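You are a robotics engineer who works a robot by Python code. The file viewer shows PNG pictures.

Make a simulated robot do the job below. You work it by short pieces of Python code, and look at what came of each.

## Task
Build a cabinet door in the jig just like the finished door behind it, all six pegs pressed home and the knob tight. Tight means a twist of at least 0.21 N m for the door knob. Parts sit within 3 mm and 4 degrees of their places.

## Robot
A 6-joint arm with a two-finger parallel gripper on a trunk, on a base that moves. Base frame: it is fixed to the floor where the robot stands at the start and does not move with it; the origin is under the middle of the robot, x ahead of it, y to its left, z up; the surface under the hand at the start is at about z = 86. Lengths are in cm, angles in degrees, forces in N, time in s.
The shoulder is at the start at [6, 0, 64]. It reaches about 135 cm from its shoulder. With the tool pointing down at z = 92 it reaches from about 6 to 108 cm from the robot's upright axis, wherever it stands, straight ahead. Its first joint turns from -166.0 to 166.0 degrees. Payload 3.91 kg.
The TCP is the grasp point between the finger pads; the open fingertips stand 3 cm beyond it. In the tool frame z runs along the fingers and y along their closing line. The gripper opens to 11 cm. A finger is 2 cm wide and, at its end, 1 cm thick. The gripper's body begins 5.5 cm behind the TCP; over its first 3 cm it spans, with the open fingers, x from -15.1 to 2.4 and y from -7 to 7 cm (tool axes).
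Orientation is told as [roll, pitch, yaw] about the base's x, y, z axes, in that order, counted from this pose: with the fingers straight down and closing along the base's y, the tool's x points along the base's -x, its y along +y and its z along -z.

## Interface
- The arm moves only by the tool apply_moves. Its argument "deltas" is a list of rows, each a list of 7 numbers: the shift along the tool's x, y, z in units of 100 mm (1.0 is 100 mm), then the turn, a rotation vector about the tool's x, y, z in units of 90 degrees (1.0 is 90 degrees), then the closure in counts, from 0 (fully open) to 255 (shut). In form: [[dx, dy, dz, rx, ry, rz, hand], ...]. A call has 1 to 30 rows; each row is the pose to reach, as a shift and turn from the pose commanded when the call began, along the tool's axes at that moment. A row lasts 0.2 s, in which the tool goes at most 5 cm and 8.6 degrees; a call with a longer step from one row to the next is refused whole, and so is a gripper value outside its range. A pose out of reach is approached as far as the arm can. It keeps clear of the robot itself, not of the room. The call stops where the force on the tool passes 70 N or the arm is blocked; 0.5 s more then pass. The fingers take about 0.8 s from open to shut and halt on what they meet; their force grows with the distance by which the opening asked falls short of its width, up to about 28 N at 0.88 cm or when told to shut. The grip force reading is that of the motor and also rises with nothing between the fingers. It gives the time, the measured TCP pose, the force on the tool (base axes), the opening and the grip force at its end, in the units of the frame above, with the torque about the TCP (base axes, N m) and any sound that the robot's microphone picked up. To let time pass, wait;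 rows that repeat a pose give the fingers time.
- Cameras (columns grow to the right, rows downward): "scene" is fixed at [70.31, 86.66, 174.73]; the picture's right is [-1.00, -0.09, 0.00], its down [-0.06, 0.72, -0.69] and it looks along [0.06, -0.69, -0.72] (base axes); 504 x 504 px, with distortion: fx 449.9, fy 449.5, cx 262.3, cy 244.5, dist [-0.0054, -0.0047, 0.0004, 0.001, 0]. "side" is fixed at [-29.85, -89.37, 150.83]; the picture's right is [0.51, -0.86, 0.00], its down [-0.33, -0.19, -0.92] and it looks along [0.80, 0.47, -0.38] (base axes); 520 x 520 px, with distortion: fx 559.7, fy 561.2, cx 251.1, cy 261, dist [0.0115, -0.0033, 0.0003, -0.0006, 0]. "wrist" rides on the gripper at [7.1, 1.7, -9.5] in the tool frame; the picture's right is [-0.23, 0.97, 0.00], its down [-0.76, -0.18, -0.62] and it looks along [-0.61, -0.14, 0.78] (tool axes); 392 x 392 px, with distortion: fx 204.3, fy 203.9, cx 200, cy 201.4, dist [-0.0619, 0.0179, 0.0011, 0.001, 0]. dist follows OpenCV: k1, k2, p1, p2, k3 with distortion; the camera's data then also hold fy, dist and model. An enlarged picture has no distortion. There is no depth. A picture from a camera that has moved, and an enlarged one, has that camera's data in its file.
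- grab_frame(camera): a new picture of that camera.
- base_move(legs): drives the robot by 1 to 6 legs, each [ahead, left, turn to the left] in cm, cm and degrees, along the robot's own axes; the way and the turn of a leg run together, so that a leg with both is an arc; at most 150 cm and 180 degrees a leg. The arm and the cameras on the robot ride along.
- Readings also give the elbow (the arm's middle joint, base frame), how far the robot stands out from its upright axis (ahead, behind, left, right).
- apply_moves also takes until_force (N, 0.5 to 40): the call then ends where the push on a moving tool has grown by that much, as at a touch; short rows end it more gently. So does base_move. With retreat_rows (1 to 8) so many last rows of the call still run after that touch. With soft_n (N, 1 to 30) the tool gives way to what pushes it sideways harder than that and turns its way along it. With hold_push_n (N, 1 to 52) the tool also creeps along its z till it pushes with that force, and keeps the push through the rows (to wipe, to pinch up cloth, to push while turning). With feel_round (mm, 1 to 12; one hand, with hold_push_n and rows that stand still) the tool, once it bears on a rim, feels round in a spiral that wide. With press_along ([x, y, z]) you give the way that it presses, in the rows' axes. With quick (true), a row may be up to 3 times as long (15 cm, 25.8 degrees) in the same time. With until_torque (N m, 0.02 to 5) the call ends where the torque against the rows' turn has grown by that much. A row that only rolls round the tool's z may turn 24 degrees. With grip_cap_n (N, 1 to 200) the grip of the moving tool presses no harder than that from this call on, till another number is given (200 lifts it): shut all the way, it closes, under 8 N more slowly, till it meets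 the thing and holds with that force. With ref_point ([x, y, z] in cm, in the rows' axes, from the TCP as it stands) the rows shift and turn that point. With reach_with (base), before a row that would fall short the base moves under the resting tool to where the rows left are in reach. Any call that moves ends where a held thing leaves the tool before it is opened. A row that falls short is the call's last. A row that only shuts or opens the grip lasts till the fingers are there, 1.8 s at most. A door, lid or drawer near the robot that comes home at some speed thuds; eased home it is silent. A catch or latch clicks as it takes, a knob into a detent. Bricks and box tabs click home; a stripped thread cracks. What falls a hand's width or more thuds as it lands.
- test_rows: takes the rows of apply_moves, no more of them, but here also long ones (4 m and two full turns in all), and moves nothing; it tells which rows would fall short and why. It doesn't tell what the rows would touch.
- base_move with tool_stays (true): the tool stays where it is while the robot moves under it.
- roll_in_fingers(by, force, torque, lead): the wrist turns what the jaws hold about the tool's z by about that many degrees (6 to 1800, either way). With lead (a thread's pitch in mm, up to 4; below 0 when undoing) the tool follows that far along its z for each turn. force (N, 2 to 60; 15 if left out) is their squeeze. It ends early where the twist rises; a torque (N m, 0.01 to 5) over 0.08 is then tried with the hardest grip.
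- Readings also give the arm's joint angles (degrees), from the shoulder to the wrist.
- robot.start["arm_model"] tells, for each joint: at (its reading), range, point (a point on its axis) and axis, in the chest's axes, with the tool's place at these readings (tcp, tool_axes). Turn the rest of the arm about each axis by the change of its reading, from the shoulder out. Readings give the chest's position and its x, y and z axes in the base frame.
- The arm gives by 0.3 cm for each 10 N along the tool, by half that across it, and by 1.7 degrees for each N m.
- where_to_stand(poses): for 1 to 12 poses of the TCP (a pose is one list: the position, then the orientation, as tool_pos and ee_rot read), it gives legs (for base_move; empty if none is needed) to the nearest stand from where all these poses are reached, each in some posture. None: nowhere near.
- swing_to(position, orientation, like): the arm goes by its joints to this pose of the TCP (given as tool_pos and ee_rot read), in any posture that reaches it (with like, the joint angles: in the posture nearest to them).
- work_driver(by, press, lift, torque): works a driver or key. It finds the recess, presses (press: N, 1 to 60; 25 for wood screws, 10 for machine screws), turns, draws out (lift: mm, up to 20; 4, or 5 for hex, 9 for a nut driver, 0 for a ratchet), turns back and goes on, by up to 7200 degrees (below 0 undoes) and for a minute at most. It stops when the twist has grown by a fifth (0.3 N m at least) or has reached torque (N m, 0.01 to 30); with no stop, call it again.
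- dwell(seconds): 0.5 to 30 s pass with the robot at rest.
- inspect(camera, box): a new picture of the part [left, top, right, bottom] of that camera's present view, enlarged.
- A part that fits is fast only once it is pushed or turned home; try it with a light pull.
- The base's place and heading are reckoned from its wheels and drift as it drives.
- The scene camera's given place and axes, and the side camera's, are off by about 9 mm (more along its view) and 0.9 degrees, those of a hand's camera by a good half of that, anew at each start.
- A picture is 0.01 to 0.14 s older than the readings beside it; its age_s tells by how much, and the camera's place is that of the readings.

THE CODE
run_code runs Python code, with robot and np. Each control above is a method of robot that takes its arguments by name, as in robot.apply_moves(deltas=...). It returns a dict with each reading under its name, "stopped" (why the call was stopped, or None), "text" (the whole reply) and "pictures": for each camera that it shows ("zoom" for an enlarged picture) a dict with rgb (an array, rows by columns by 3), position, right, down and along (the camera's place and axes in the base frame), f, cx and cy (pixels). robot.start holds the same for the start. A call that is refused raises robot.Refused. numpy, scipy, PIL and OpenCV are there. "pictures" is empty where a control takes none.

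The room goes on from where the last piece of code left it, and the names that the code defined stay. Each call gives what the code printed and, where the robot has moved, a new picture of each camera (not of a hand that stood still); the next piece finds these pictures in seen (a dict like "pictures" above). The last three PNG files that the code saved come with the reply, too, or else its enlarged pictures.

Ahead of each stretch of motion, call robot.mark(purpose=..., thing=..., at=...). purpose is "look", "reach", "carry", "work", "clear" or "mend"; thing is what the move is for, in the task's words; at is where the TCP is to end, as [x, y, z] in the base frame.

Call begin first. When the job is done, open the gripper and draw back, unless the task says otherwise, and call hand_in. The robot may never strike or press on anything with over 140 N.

Request:
begin()

```text
The code runs in /workdir/runs/start0.
clock: 0.0
tool_pos: [60.33, -3.58, 107.9]
ee_rot: [0.0, 0.0, 0.0]
contact_force: [-0.4, 1.0, -1.0]
moment: [-0.01, 0.0, 0.01]
width: 10.98
grip_force: 0.1
joint angles: [3.8, -5.0, 0.0, 94.5, 0.0, 90.4, -3.7]
elbow: [5.24, 0.21, 123.41]
robot x, y, heading: [-0.17, -0.31, -0.2]
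stands out: [75.7, 30.5, 30.5, 30.5]
chest position: [6.19, 0.04, 63.91]
chest axes: [[1.0, 0.0, -0.0026], [0.0, 1.0, 0.0001], [0.0026, -0.0001, 1.0]]
at 0 s; pictures: scene, wrist, side
```

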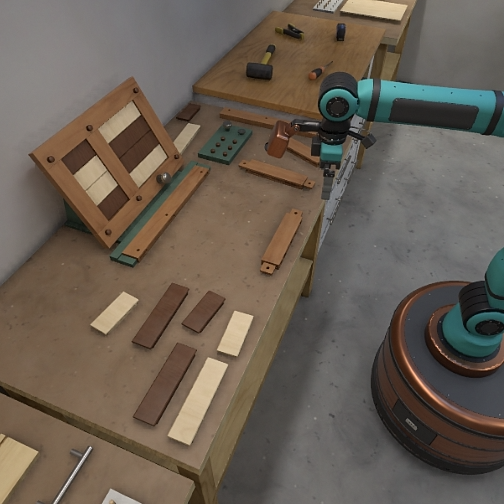

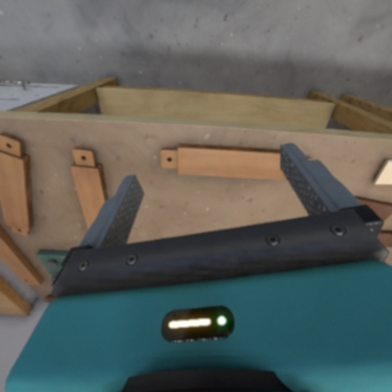

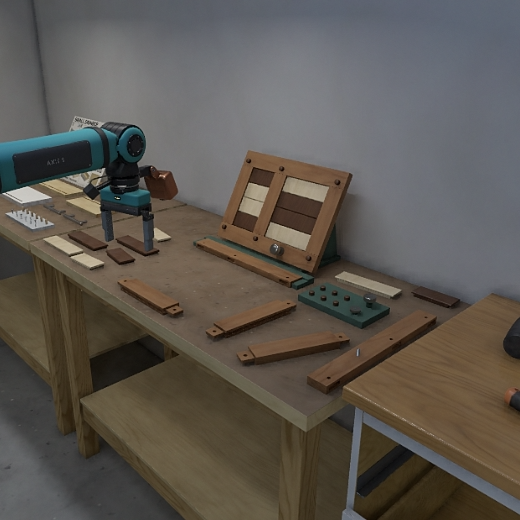

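```python
print(robot.start.keys())
print(robot.start['arm_model'])
for k,v in robot.start['pictures'].items():
    print(k, {a:b for a,b in v.items() if a!='rgb'})
r=robot.inspect(camera='side', box=[185,140,365,320])
print(r['text'])
r=robot.inspect(camera='scene', box=[20,70,220,270])
r=robot.inspect(camera='side', box=[280,250,470,410])
```

```text
dict_keys(['stopped', 'text', 'clock', 'tool_pos', 'ee_rot', 'contact_force', 'moment', 'width', 'grip_force', 'joint angles', 'elbow', 'robot x, y, heading', 'stands out', 'chest position', 'chest axes', 'pictures', 'arm_model'])
{'at': [3.78, -5.01, 0.0, 94.47, 0.03, 90.42, -3.74], 'range': [[-164.0, 164.0], [-84.0, 118.0], [0.0, 0.0], [2.0, 147.0], [-164.0, 164.0], [-115.0, 115.0], [-172.0, 172.0]], 'point': [[-0.13, 0.01, -14.93], [-0.17, 0.01, 0.07], [-1.76, 0.11, 17.78], [-0.89, 0.05, 59.52], [16.52, -1.1, 64.36], [53.65, -3.55, 64.81], [53.68, -3.55, 57.81]], 'axis': [[0.0026, -0.0001, -1.0], [0.0659, 0.9978, 0.0001], [0.0, 0.0, 0.0], [0.0659, 0.9978, 0.0001], [0.9978, -0.0659, 0.0121], [0.0659, 0.9978, 0.0006], [0.0048, 0.0003, -1.0]], 'slides': [False, False, False, False, False, False, False], 'tcp': [53.75, -3.54, 44.31], 'tool_axes': [[-1.0, 0.0006, -0.0048], [0.0006, 1.0, 0.0003], [0.0048, 0.0003, -1.0]]}
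scene {'position': array([ 70.31,  86.66, 174.73]), 'right': array([-0.9963, -0.0865,  0.    ]), 'down': array([-0.0626,  0.721 , -0.6901]), 'along': array([ 0.0597, -0.6875, -0.7237]), 'f': 449.9, 'cx': 262.3, 'cy': 244.5, 'fy': 449.5, 'dist': array([-0.0054, -0.0047,  0.0004,  0.001 ,  0.    ]), 'model': 'radial', 'age_s': 0.046}
wrist {'position': array([ 53.13,  -1.86, 117.27]), 'right': array([0.2293, 0.9733, 0.001 ]), 'down': array([ 0.7622, -0.1801,  0.6217]), 'along': array([ 0.6053, -0.1419, -0.7831]), 'f': 204.3, 'cx': 200.0, 'cy': 201.4, 'fy': 203.9, 'dist': array([-0.0619,  0.0179,  0.0011,  0.001 ,  0.    ]), 'model': 'radial', 'age_s': 0.051}
side {'position': array([-29.85, -89.37, 150.83]), 'right': array([ 0.505 , -0.8631,  0.    ]), 'down': array([-0.3291, -0.1925, -0.9245]), 'along': array([ 0.7979,  0.4669, -0.3812]), 'f': 559.7, 'cx': 251.1, 'cy': 261.0, 'fy': 561.2, 'dist': array([ 0.0115, -0.0033,  0.0003, -0.0006,  0.    ]), 'model': 'radial', 'age_s': 0.037}
2.89 times; it has an f, cx and cy of its own
at 0 s; pictures: 002_zoom.png, 003_zoom.png, 004_zoom.png
```

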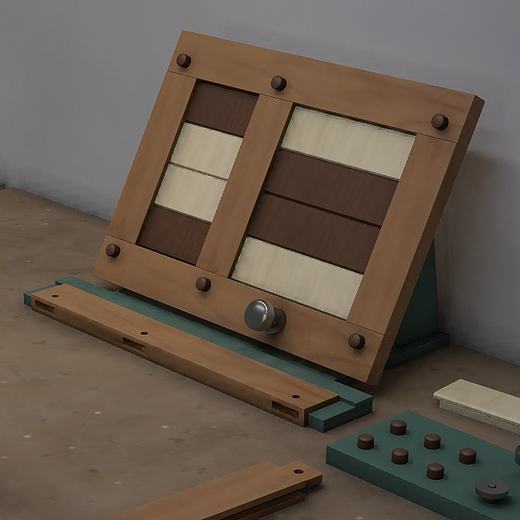

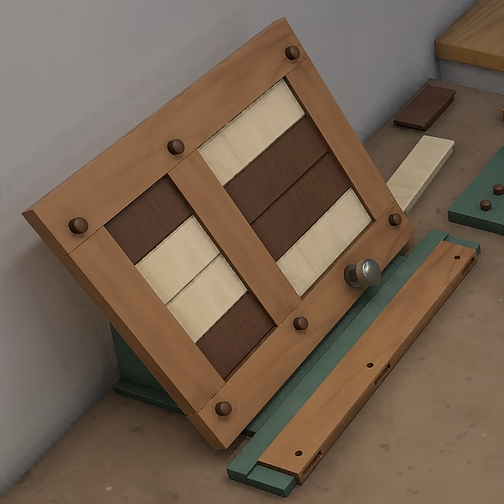

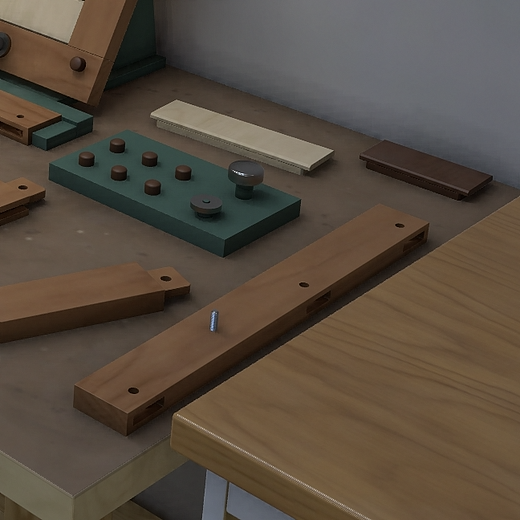

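```python
from PIL import Image
import cv2, os
def zoom(cam, box, name=None, scale=2):
    r=robot.inspect(camera=cam, box=box)
    p=r['pictures']['zoom']
    if name:
        im=Image.fromarray(p['rgb'])
        im=im.resize((im.width*scale, im.height*scale), Image.BICUBIC)
        im.save(name)
    return p
Z={}
Z['a']=zoom('side',[240,215,325,300],'a.png')
Z['b']=zoom('side',[185,210,270,295],'b.png')
Z['c']=zoom('side',[305,265,395,335],'c.png')
```

```text
at 0 s; pictures: a.png, b.png, c.png
```

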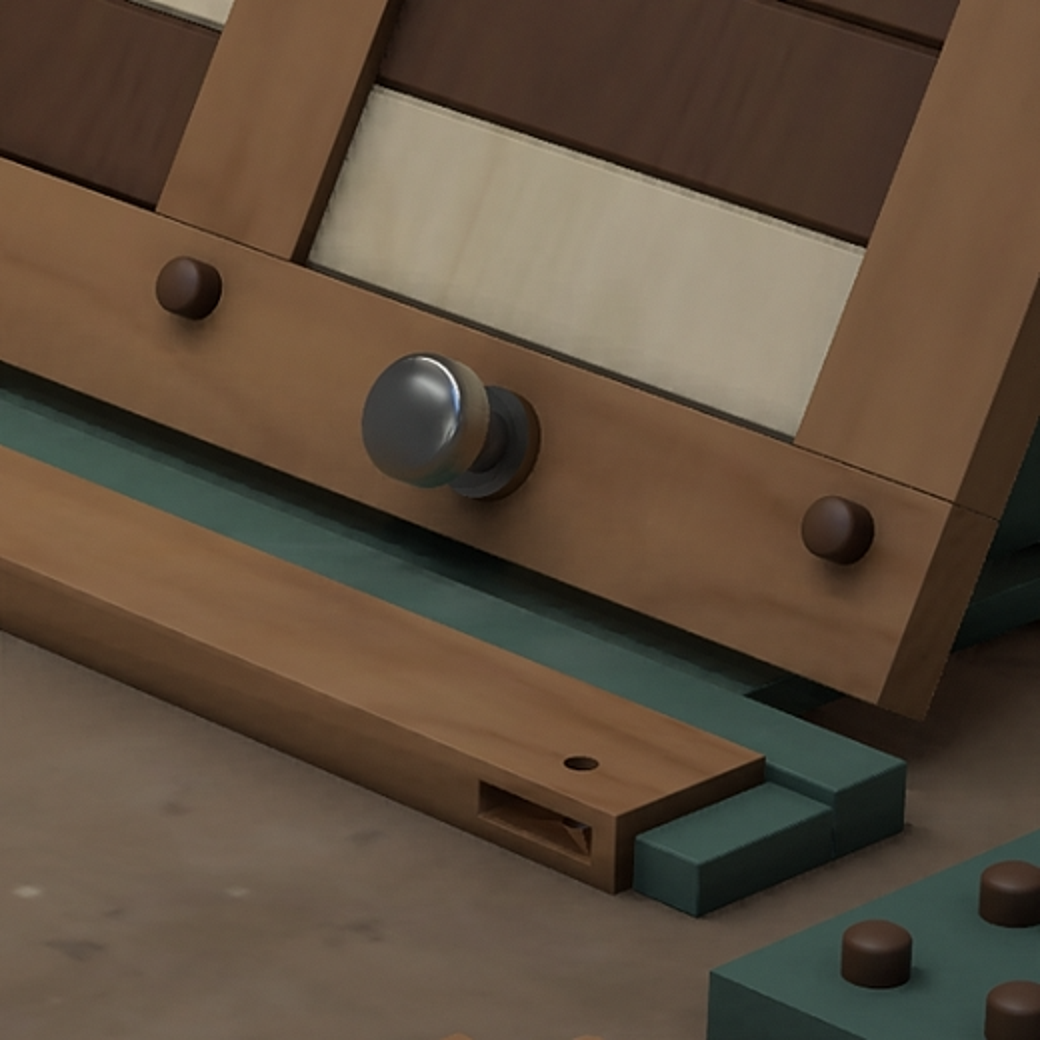

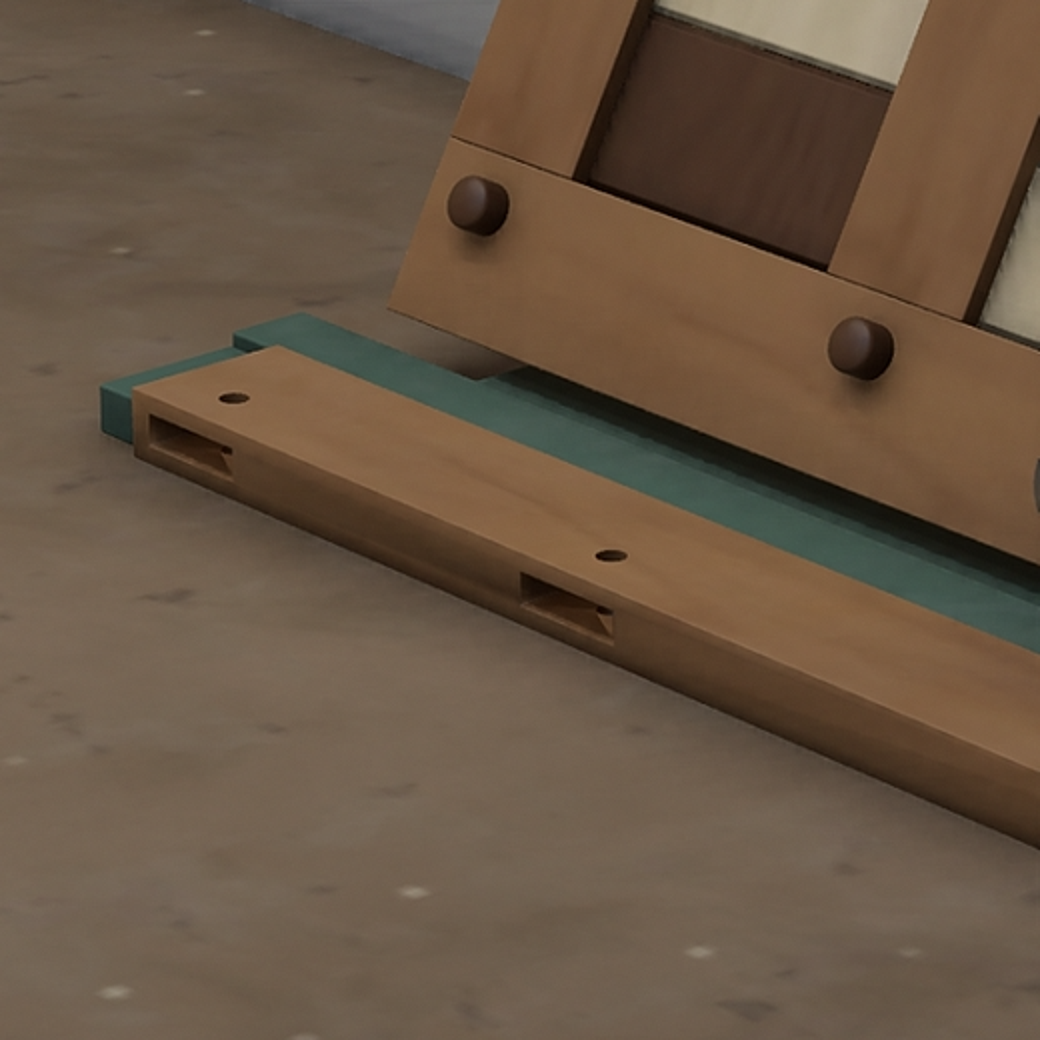

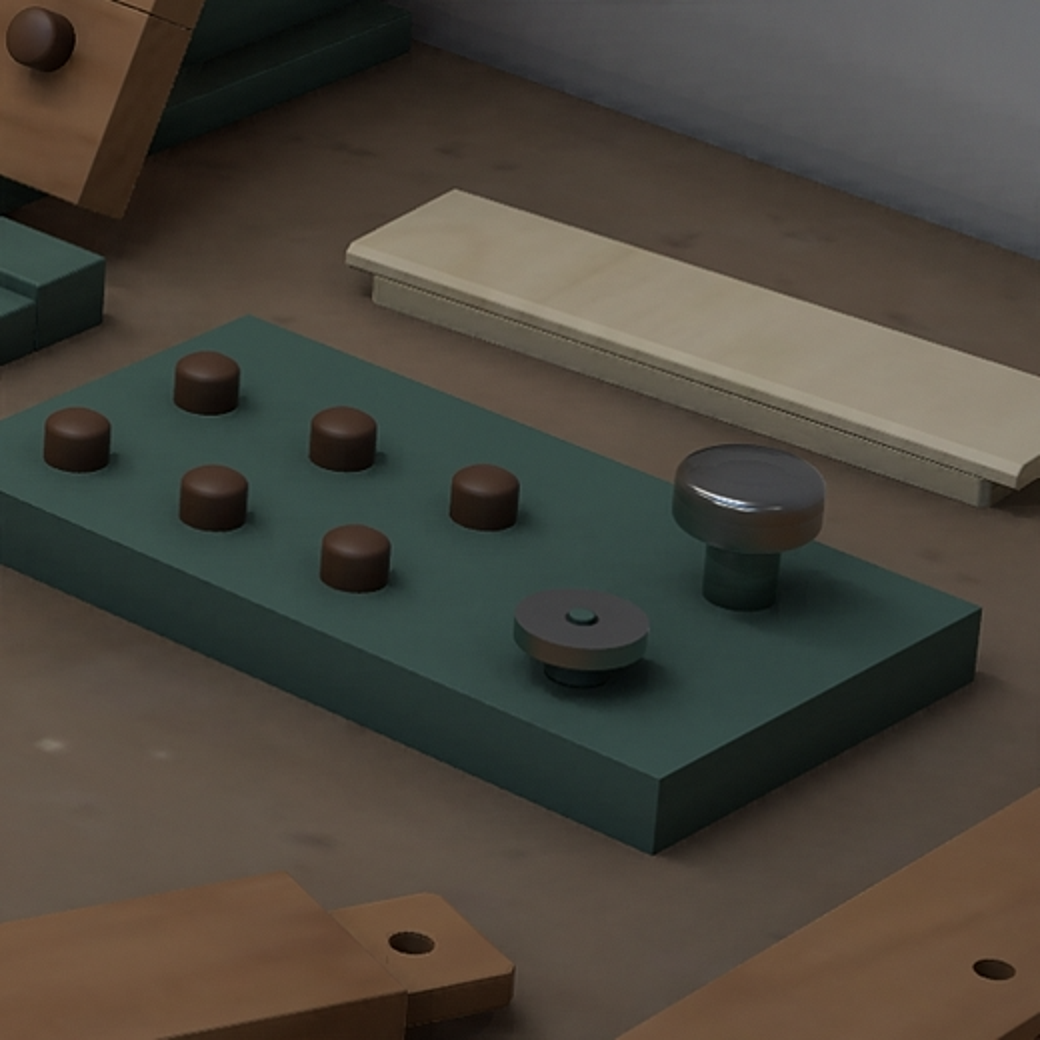

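```python
Z['d']=zoom('side',[105,250,195,340],'a.png')
Z['e']=zoom('side',[195,275,355,385],'b.png')
Z['f']=zoom('side',[30,200,180,300],'c.png')
```

```text
at 0 s; pictures: a.png, b.png, c.png
```

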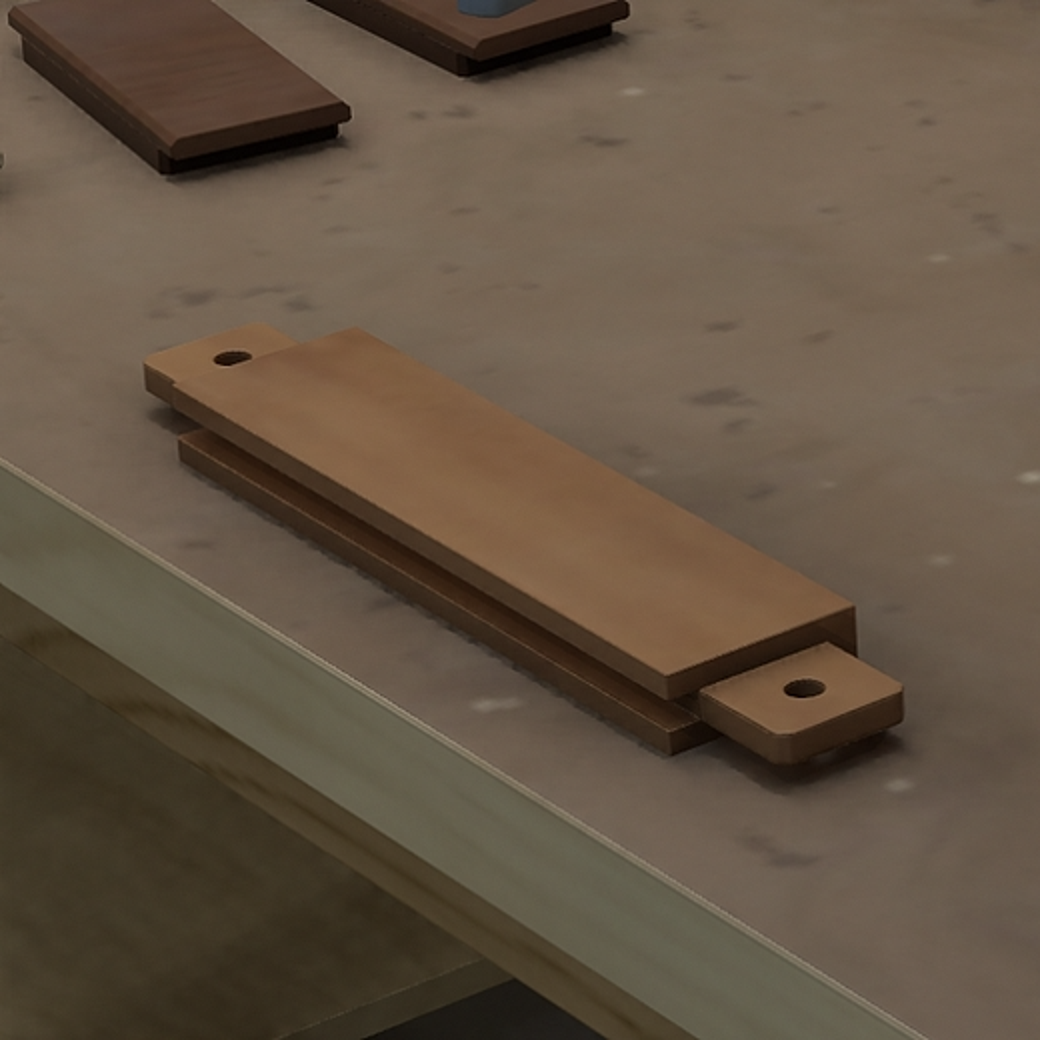

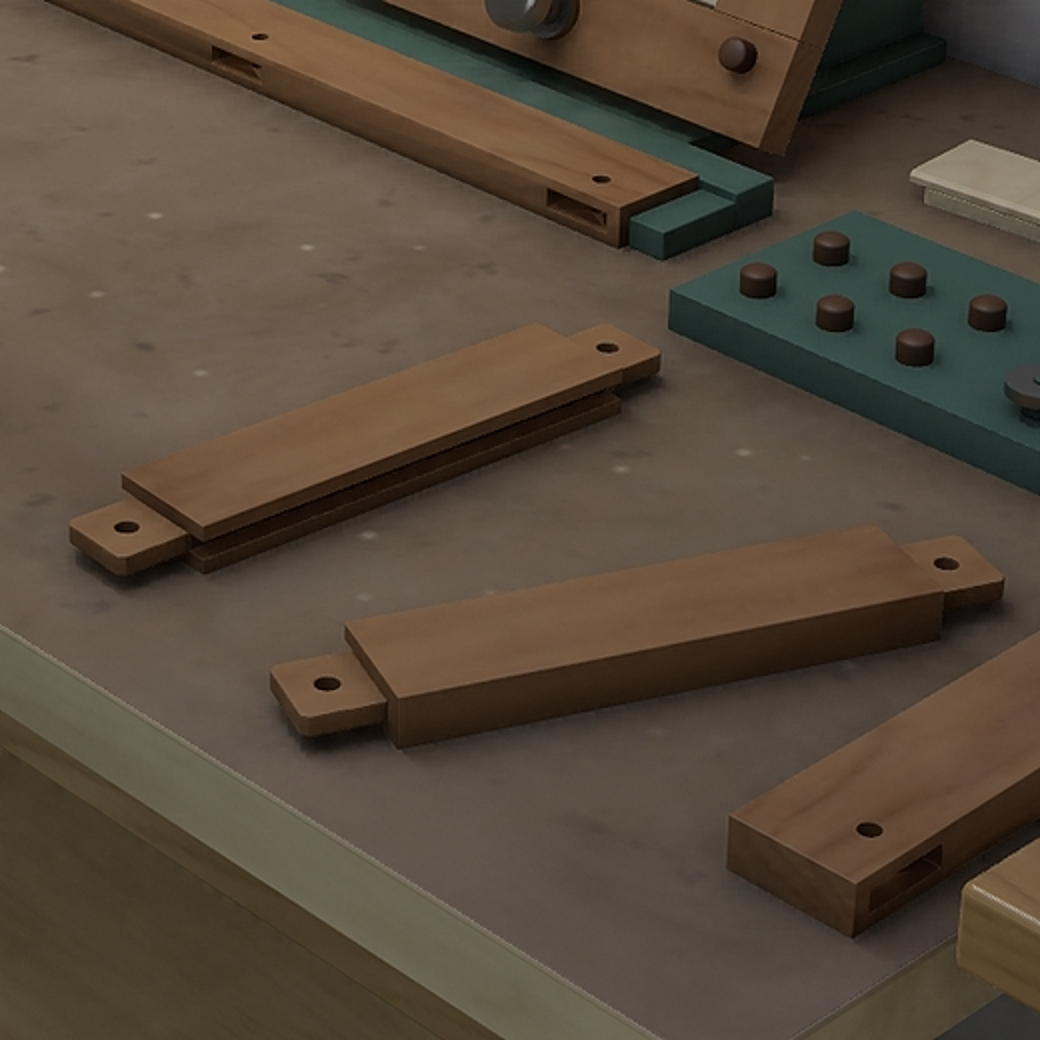

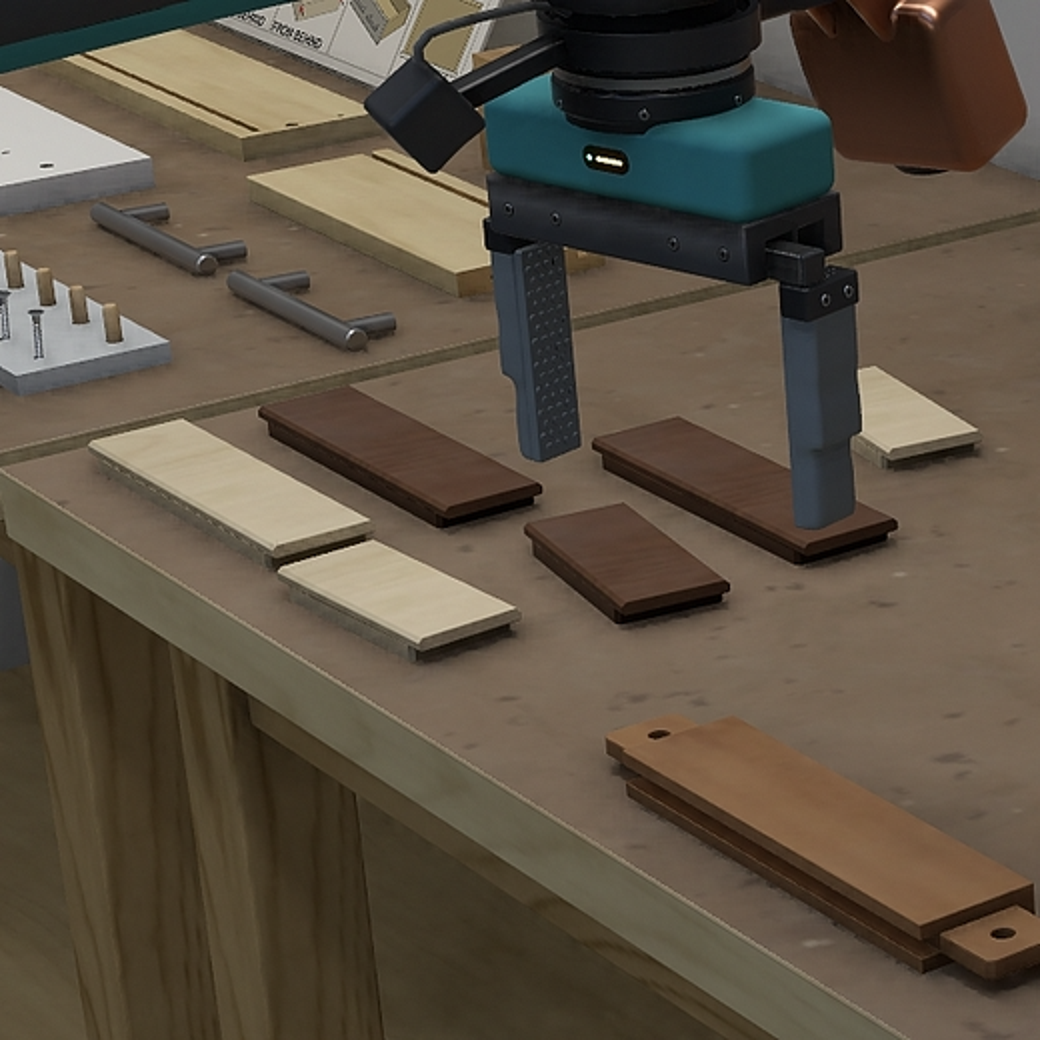

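```python
Z['g']=zoom('scene',[80,270,270,460],'a.png')
Z['h']=zoom('scene',[165,80,335,250],'b.png')
Z['i']=zoom('scene',[100,150,225,275],'c.png')
```

```text
at 0 s; pictures: a.png, b.png, c.png
```

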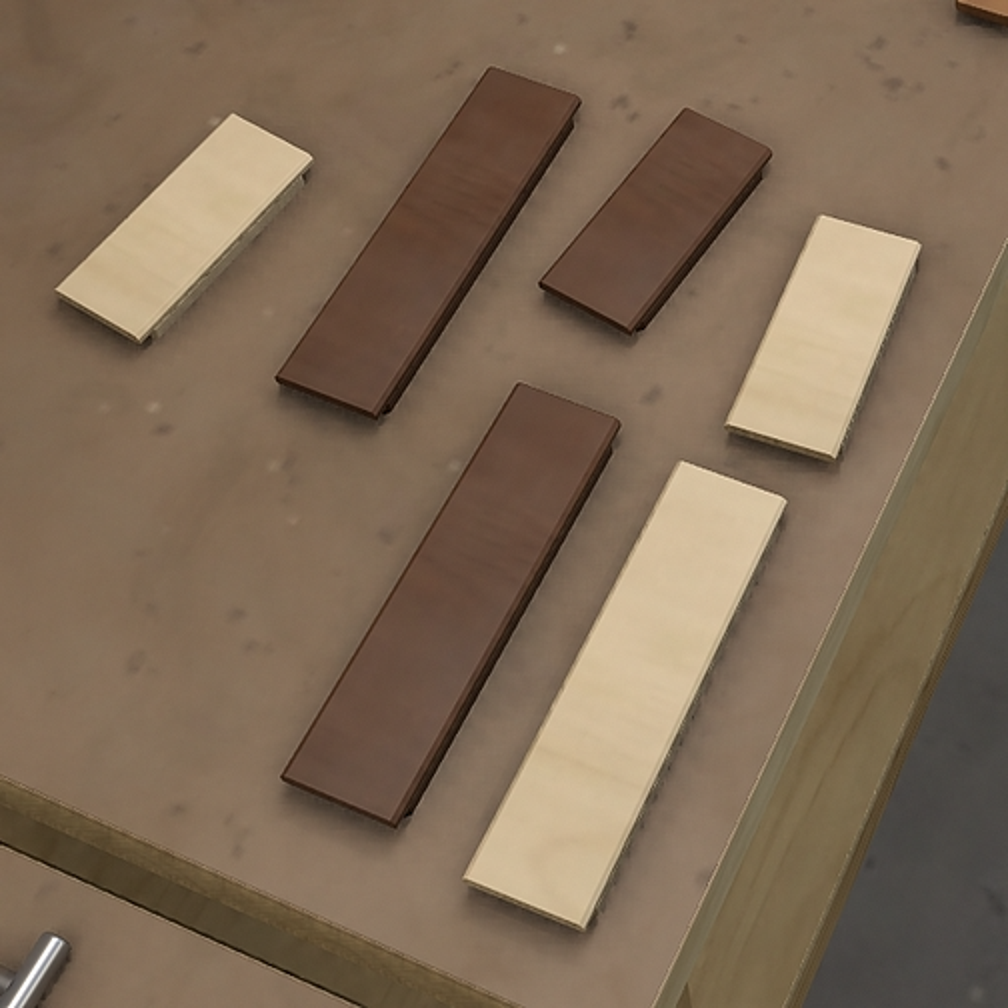

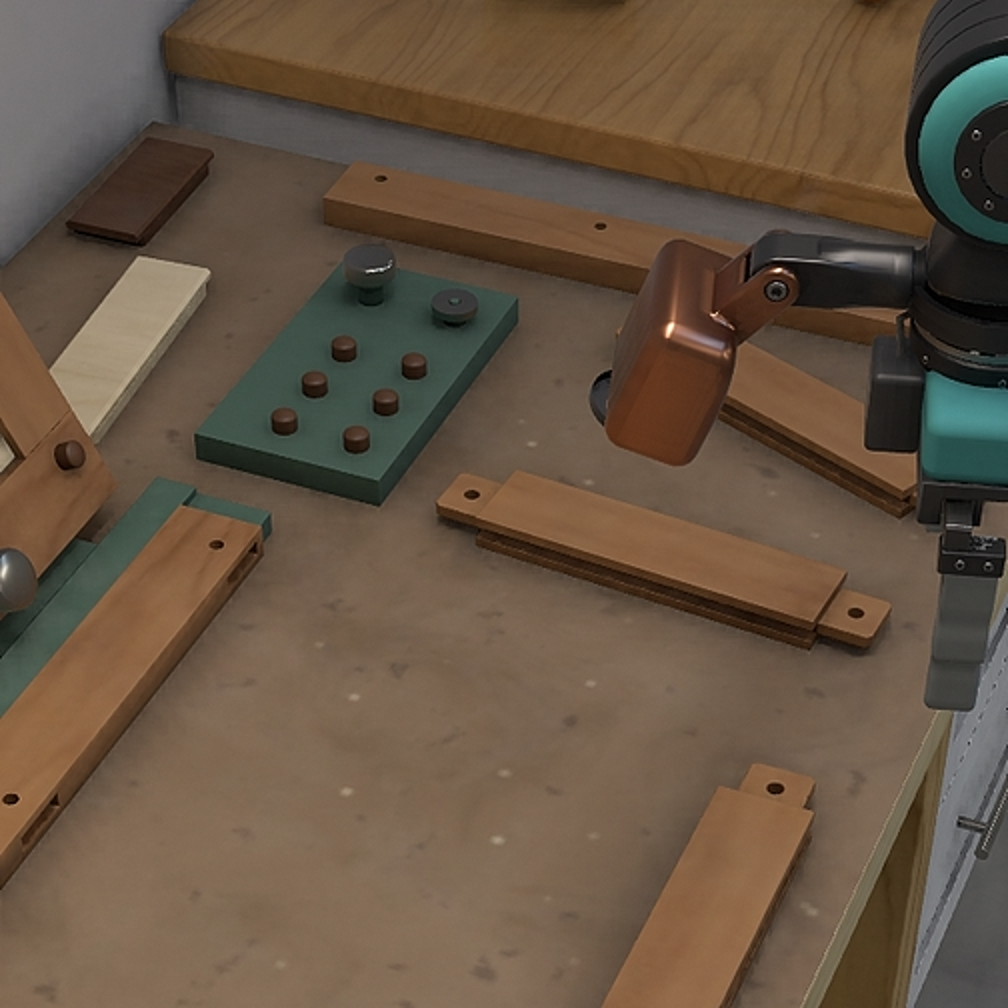

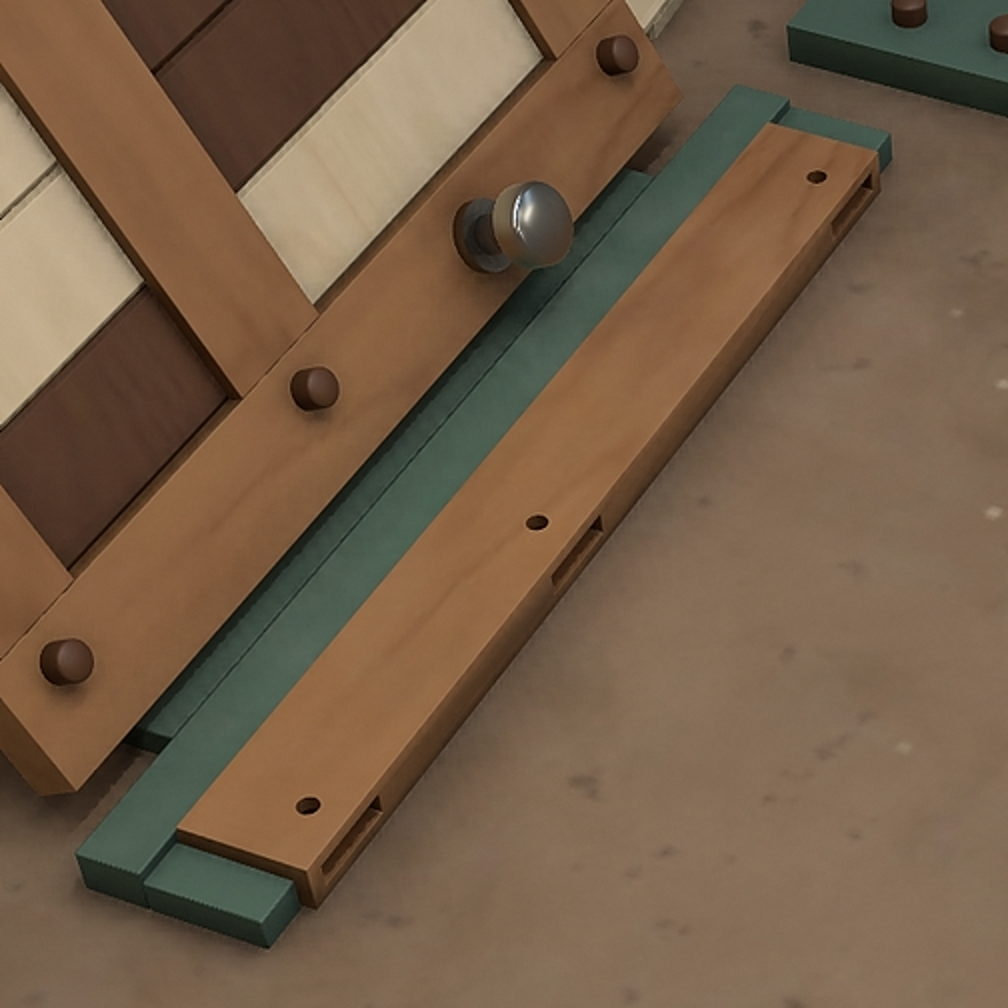

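```python
from scipy.spatial.transform import Rotation as Rot
from scipy.optimize import least_squares
np.set_printoptions(precision=2, suppress=True, linewidth=160)
def camR(p):
    R=np.array([p['right'],p['down'],p['along']],float).T
    U,S,Vt=np.linalg.svd(R); return U@Vt
def camK(p):
    return np.array([[p['f'],0,p['cx']],[0,p.get('fy',p['f']),p['cy']],[0,0,1.]])
def camD(p):
    d=p.get('dist',None)
    return np.zeros(5) if d is None else np.array(d,float)
def norm_uv(p,uv):
    return cv2.undistortPoints(np.array(uv,float).reshape(-1,1,2),camK(p),camD(p)).reshape(-1,2)
def ray(p,uv):
    n=norm_uv(p,uv)[0]
    d=camR(p)@np.array([n[0],n[1],1.]); return np.array(p['position'],float), d/np.linalg.norm(d)
def onz(p,uv,z):
    o,d=ray(p,uv); return o+d*(z-o[2])/d[2]
def tri(obs):
    A=np.zeros((3,3));b=np.zeros(3)
    rs=[ray(p,uv) for p,uv in obs]
    for o,d in rs:
        M=np.eye(3)-np.outer(d,d);A+=M;b+=M@o
    X=np.linalg.solve(A,b)
    return X,[float(np.linalg.norm(np.cross(X-o,d))) for o,d in rs]
def h(uv): return ((uv[0]+0.5)/2-0.5,(uv[1]+0.5)/2-0.5)
for k in Z: print(k,{a:b for a,b in Z[k].items() if a!='rgb'})
pts={'holeR':[(Z['a'],h((581,763))),(Z['i'],h((817,177)))],
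'holeM':[(Z['b'],h((611,555))),(Z['i'],h((537,522)))],
'holeL':[(Z['b'],h((234,398))),(Z['i'],h((308,805)))],
'r1a':[(Z['d'],h((804,688))),(Z['h'],h((775,788)))],
'r2a':[(Z['e'],h((607,348))),(Z['h'],h((471,494)))],
'r2b':[(Z['e'],h((126,527))),(Z['h'],h((855,613)))],
'rosette':[(Z['c'],h((581,616))),(Z['h'],h((454,301)))],
}
for k,o in pts.items(): print(k,*tri(o))
```

```text
a {'position': array([-29.85, -89.37, 150.83]), 'right': array([ 0.51, -0.86,  0.  ]), 'down': array([-0.33, -0.19, -0.92]), 'along': array([ 0.8 ,  0.47, -0.38]), 'f': 3421.8, 'cx': 67.9, 'cy': 281.4, 'age_s': 0.037}
b {'position': array([-29.85, -89.37, 150.83]), 'right': array([ 0.51, -0.86,  0.  ]), 'down': array([-0.33, -0.19, -0.92]), 'along': array([ 0.8 ,  0.47, -0.38]), 'f': 3425.2, 'cx': 404.3, 'cy': 311.8, 'age_s': 0.037}
c {'position': array([-29.85, -89.37, 150.83]), 'right': array([ 0.51, -0.86,  0.  ]), 'down': array([-0.33, -0.19, -0.92]), 'along': array([ 0.8 ,  0.47, -0.38]), 'f': 3234.2, 'cx': -311.3, 'cy': 35.2, 'age_s': 0.037}
d {'position': array([-29.85, -89.37, 150.83]), 'right': array([ 0.51, -0.86,  0.  ]), 'down': array([-0.33, -0.19, -0.92]), 'along': array([ 0.8 ,  0.47, -0.38]), 'f': 3237.2, 'cx': 844.0, 'cy': 64.0, 'age_s': 0.037}
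e {'position': array([-29.85, -89.37, 150.83]), 'right': array([ 0.51, -0.86,  0.  ]), 'down': array([-0.33, -0.19, -0.92]), 'along': array([ 0.8 ,  0.47, -0.38]), 'f': 1819.1, 'cx': 182.3, 'cy': 36.3, 'age_s': 0.037}
f {'position': array([-29.85, -89.37, 150.83]), 'right': array([ 0.51, -0.86,  0.  ]), 'down': array([-0.33, -0.19, -0.92]), 'along': array([ 0.8 ,  0.47, -0.38]), 'f': 1947.4, 'cx': 767.2, 'cy': 298.0, 'age_s': 0.037}
g {'position': array([ 70.31,  86.66, 174.73]), 'right': array([-1.  , -0.09,  0.  ]), 'down': array([-0.06,  0.72, -0.69]), 'along': array([ 0.06, -0.69, -0.72]), 'f': 1188.1, 'cx': 483.5, 'cy': -67.5, 'age_s': 0.046}
h {'position': array([ 70.31,  86.66, 174.73]), 'right': array([-1.  , -0.09,  0.  ]), 'down': array([-0.06,  0.72, -0.69]), 'along': array([ 0.06, -0.69, -0.72]), 'f': 1329.8, 'cx': 288.7, 'cy': 487.6, 'age_s': 0.046}
i {'position': array([ 70.31,  86.66, 174.73]), 'right': array([-1.  , -0.09,  0.  ]), 'down': array([-0.06,  0.72, -0.69]), 'along': array([ 0.06, -0.69, -0.72]), 'f': 1807.7, 'cx': 653.7, 'cy': 380.9, 'age_s': 0.046}
holeR [ 99.24 -26.03  87.17] [0.5174597166594936, 0.5174597166594834]
holeM [105.36  -4.96  87.47] [0.5881912521877095, 0.5881912521876655]
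holeL [109.54   9.34  87.63] [0.6265999196669128, 0.6265999196669249]
r1a [ 68.64 -10.07  86.54] [0.5573635341009647, 0.5573635341009826]
r2a [ 86.33 -32.85  86.38] [0.5136079722622053, 0.5136079722621966]
r2b [ 64.97 -24.4   86.29] [0.51412765592829, 0.5141276559282748]
rosette [ 89.29 -49.62  87.98] [0.44339538265890477, 0.44339538265890405]
at 0 s; pictures: none, as the robot has not moved
```

```python
import time
Z['w0']=zoom('wrist',[140,100,340,300],'a.png')
Z['w1']=zoom('wrist',[0,110,160,270],'b.png')
Z['j']=zoom('side',[85,170,175,260],'c.png')
for k in ['w0','w1']: print(k,{a:b for a,b in Z[k].items() if a!='rgb'})
print(repr(Z['w0']['right'][0]),repr(Z['w0']['position'][0]))
```

```text
w0 {'position': array([ 53.13,  -1.86, 117.27]), 'right': array([0.23, 0.97, 0.  ]), 'down': array([ 0.76, -0.18,  0.62]), 'along': array([ 0.61, -0.14, -0.78]), 'f': 385.5, 'cx': 116.8, 'cy': 199.3, 'age_s': 0.051}
w1 {'position': array([ 53.13,  -1.86, 117.27]), 'right': array([0.23, 0.97, 0.  ]), 'down': array([ 0.76, -0.18,  0.62]), 'along': array([ 0.61, -0.14, -0.78]), 'f': 467.3, 'cx': 483.6, 'cy': 224.5, 'age_s': 0.051}
np.float64(0.2293) np.float64(53.13)
at 0 s; pictures: a.png, b.png, c.png
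```

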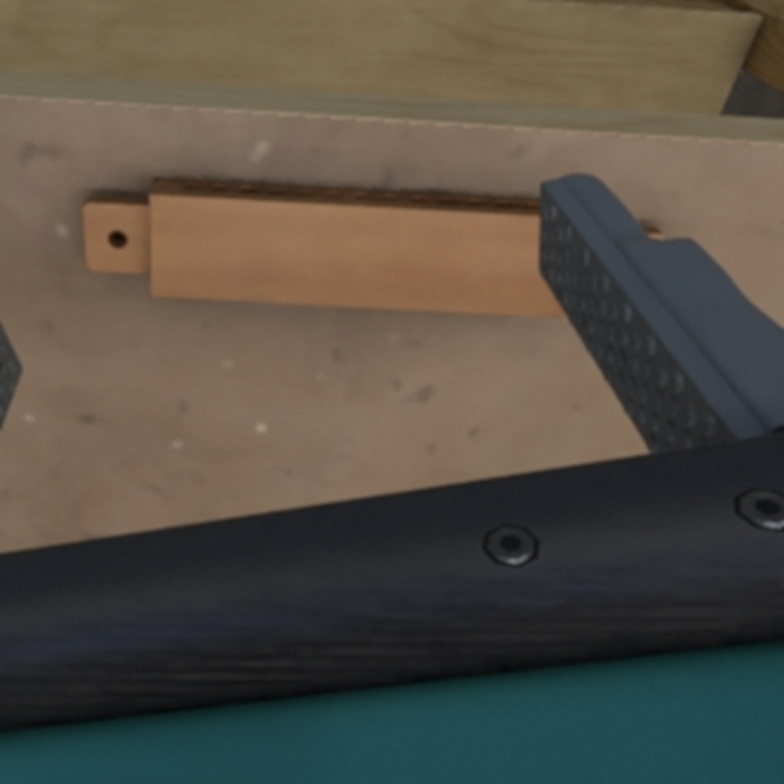

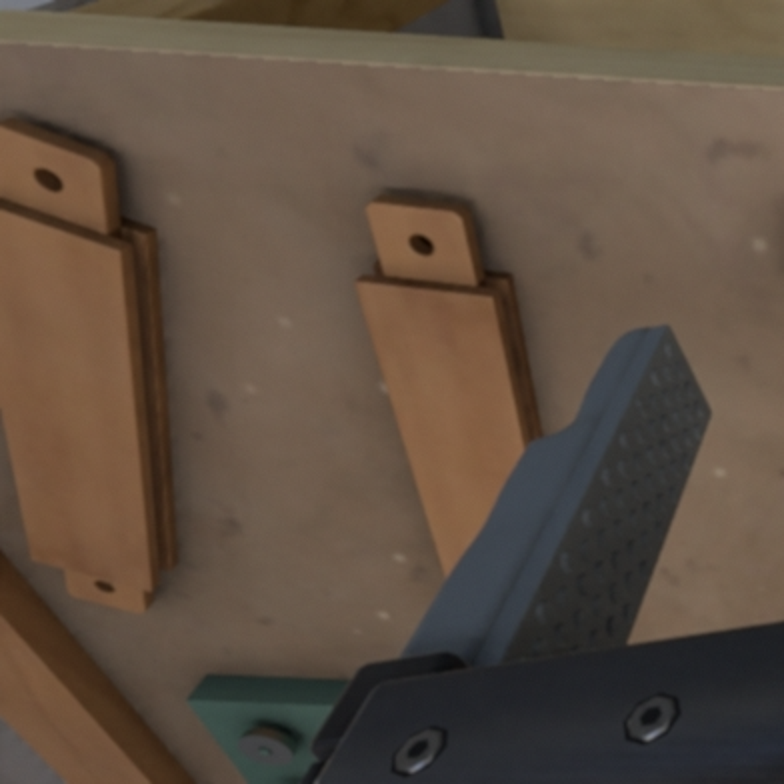

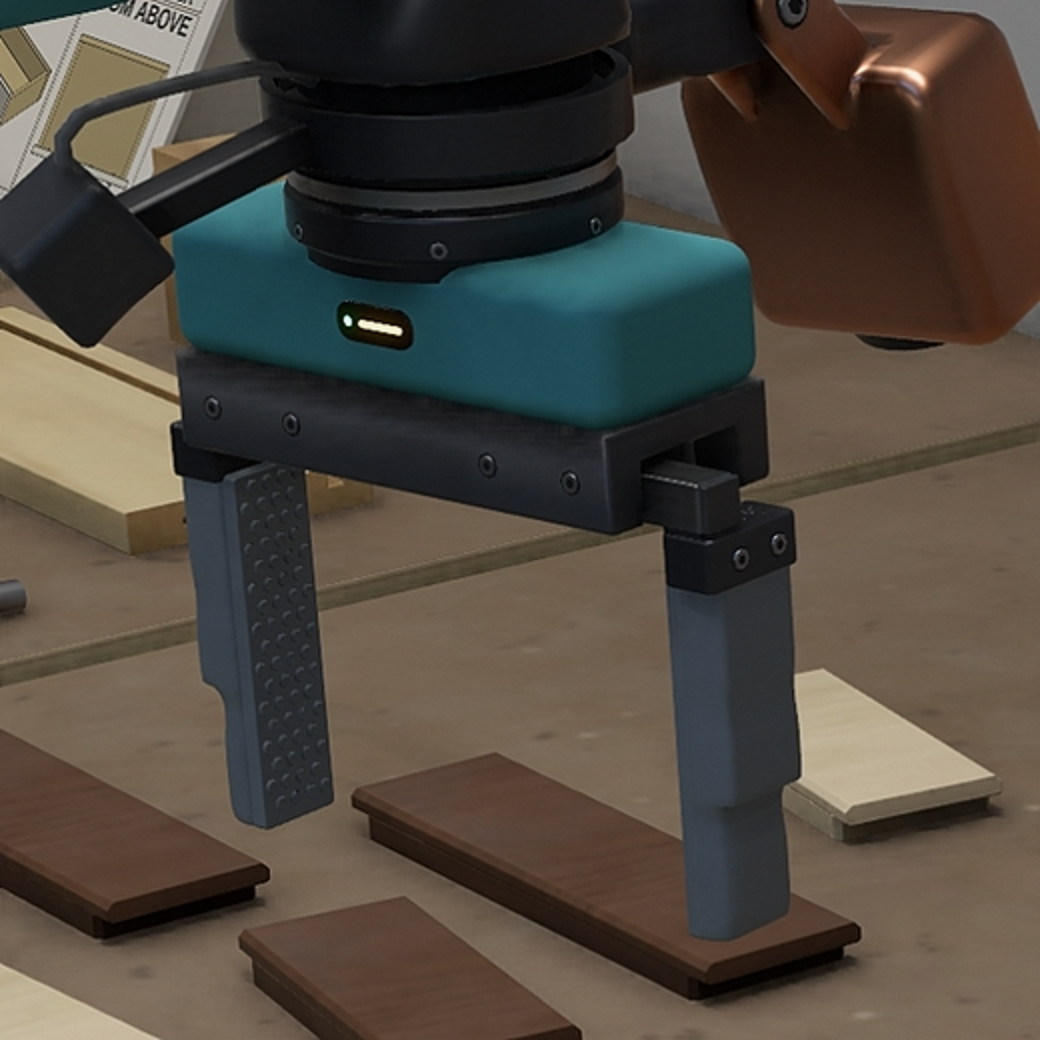

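```python
SZ={'scene':504,'side':520,'wrist':392}
def hires(cam, box, mag=6):
    """stitch enlarged pictures into one pinhole picture"""
    base=robot.grab_frame(camera=cam)
    b=base['pictures'][cam]
    n=SZ[cam]; t=int(np.ceil(n/mag)); step=int(t*0.8)
    F=b['f']*mag
    c=norm_uv(b,[(box[0],box[1]),(box[2],box[1]),(box[0],box[3]),(box[2],box[3])])
    x0,y0=c.min(0); x1,y1=c.max(0)
    W=int((x1-x0)*F);H=int((y1-y0)*F); cx=-x0*F; cy=-y0*F
    acc=np.zeros((H,W,3),np.float32); wt=np.zeros((H,W),np.float32)
    def starts(a,bb):
        if bb-a<=t: return [int(min(max(0,(a+bb-t)/2),n-t))]
        k=int(np.ceil((bb-a-t)/step))+1
        return [int(round(v)) for v in np.linspace(a,bb-t,k)]
    for xs in starts(box[0],box[2]):
        for ys in starts(box[1],box[3]):
            p=robot.inspect(camera=cam,box=[xs,ys,xs+t,ys+t])['pictures']['zoom']
            s=F/p['f']; sy=F/p.get('fy',p['f'])
            M=np.array([[s,0,cx-s*p['cx']],[0,sy,cy-sy*p['cy']]])
            hh,ww=p['rgb'].shape[:2]
            w=np.outer(np.minimum(np.arange(hh)+1,hh-np.arange(hh)),np.minimum(np.arange(ww)+1,ww-np.arange(ww))).astype(np.float32)
            w=np.clip(w-3,0,None)
            im=cv2.warpAffine(p['rgb'].astype(np.float32),M,(W,H),flags=cv2.INTER_CUBIC,borderMode=cv2.BORDER_REPLICATE)
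            w=cv2.warpAffine(w,M,(W,H))
            acc+=im*w[...,None]; wt+=w
    out=np.clip(acc/np.maximum(wt,1e-6)[...,None],0,255).astype(np.uint8)
    return dict(rgb=out,position=np.array(p['position']),right=p['right'],down=p['down'],along=p['along'],f=F,cx=cx,cy=cy,cam=cam)
t0=time.time()
HS0=hires('scene',[20,70,350,460])
HD0=hires('side',[20,130,480,410])
HW0=hires('wrist',[0,100,392,300],mag=4)
print(time.time()-t0,HS0['rgb'].shape,HD0['rgb'].shape,HW0['rgb'].shape)
Image.fromarray(HW0['rgb']).save('c.png')
Image.fromarray(HS0['rgb']).resize((HS0['rgb'].shape[1]//2,HS0['rgb'].shape[0]//2),Image.LANCZOS).save('a.png')
Image.fromarray(HD0['rgb']).resize((HD0['rgb'].shape[1]//2,HD0['rgb'].shape[0]//2),Image.LANCZOS).save('b.png')
```

```text
137.7644190788269 (2353, 1988, 3) (1672, 2753, 3) (846, 1653, 3)
at 0 s; pictures: c.png, a.png, b.png
```

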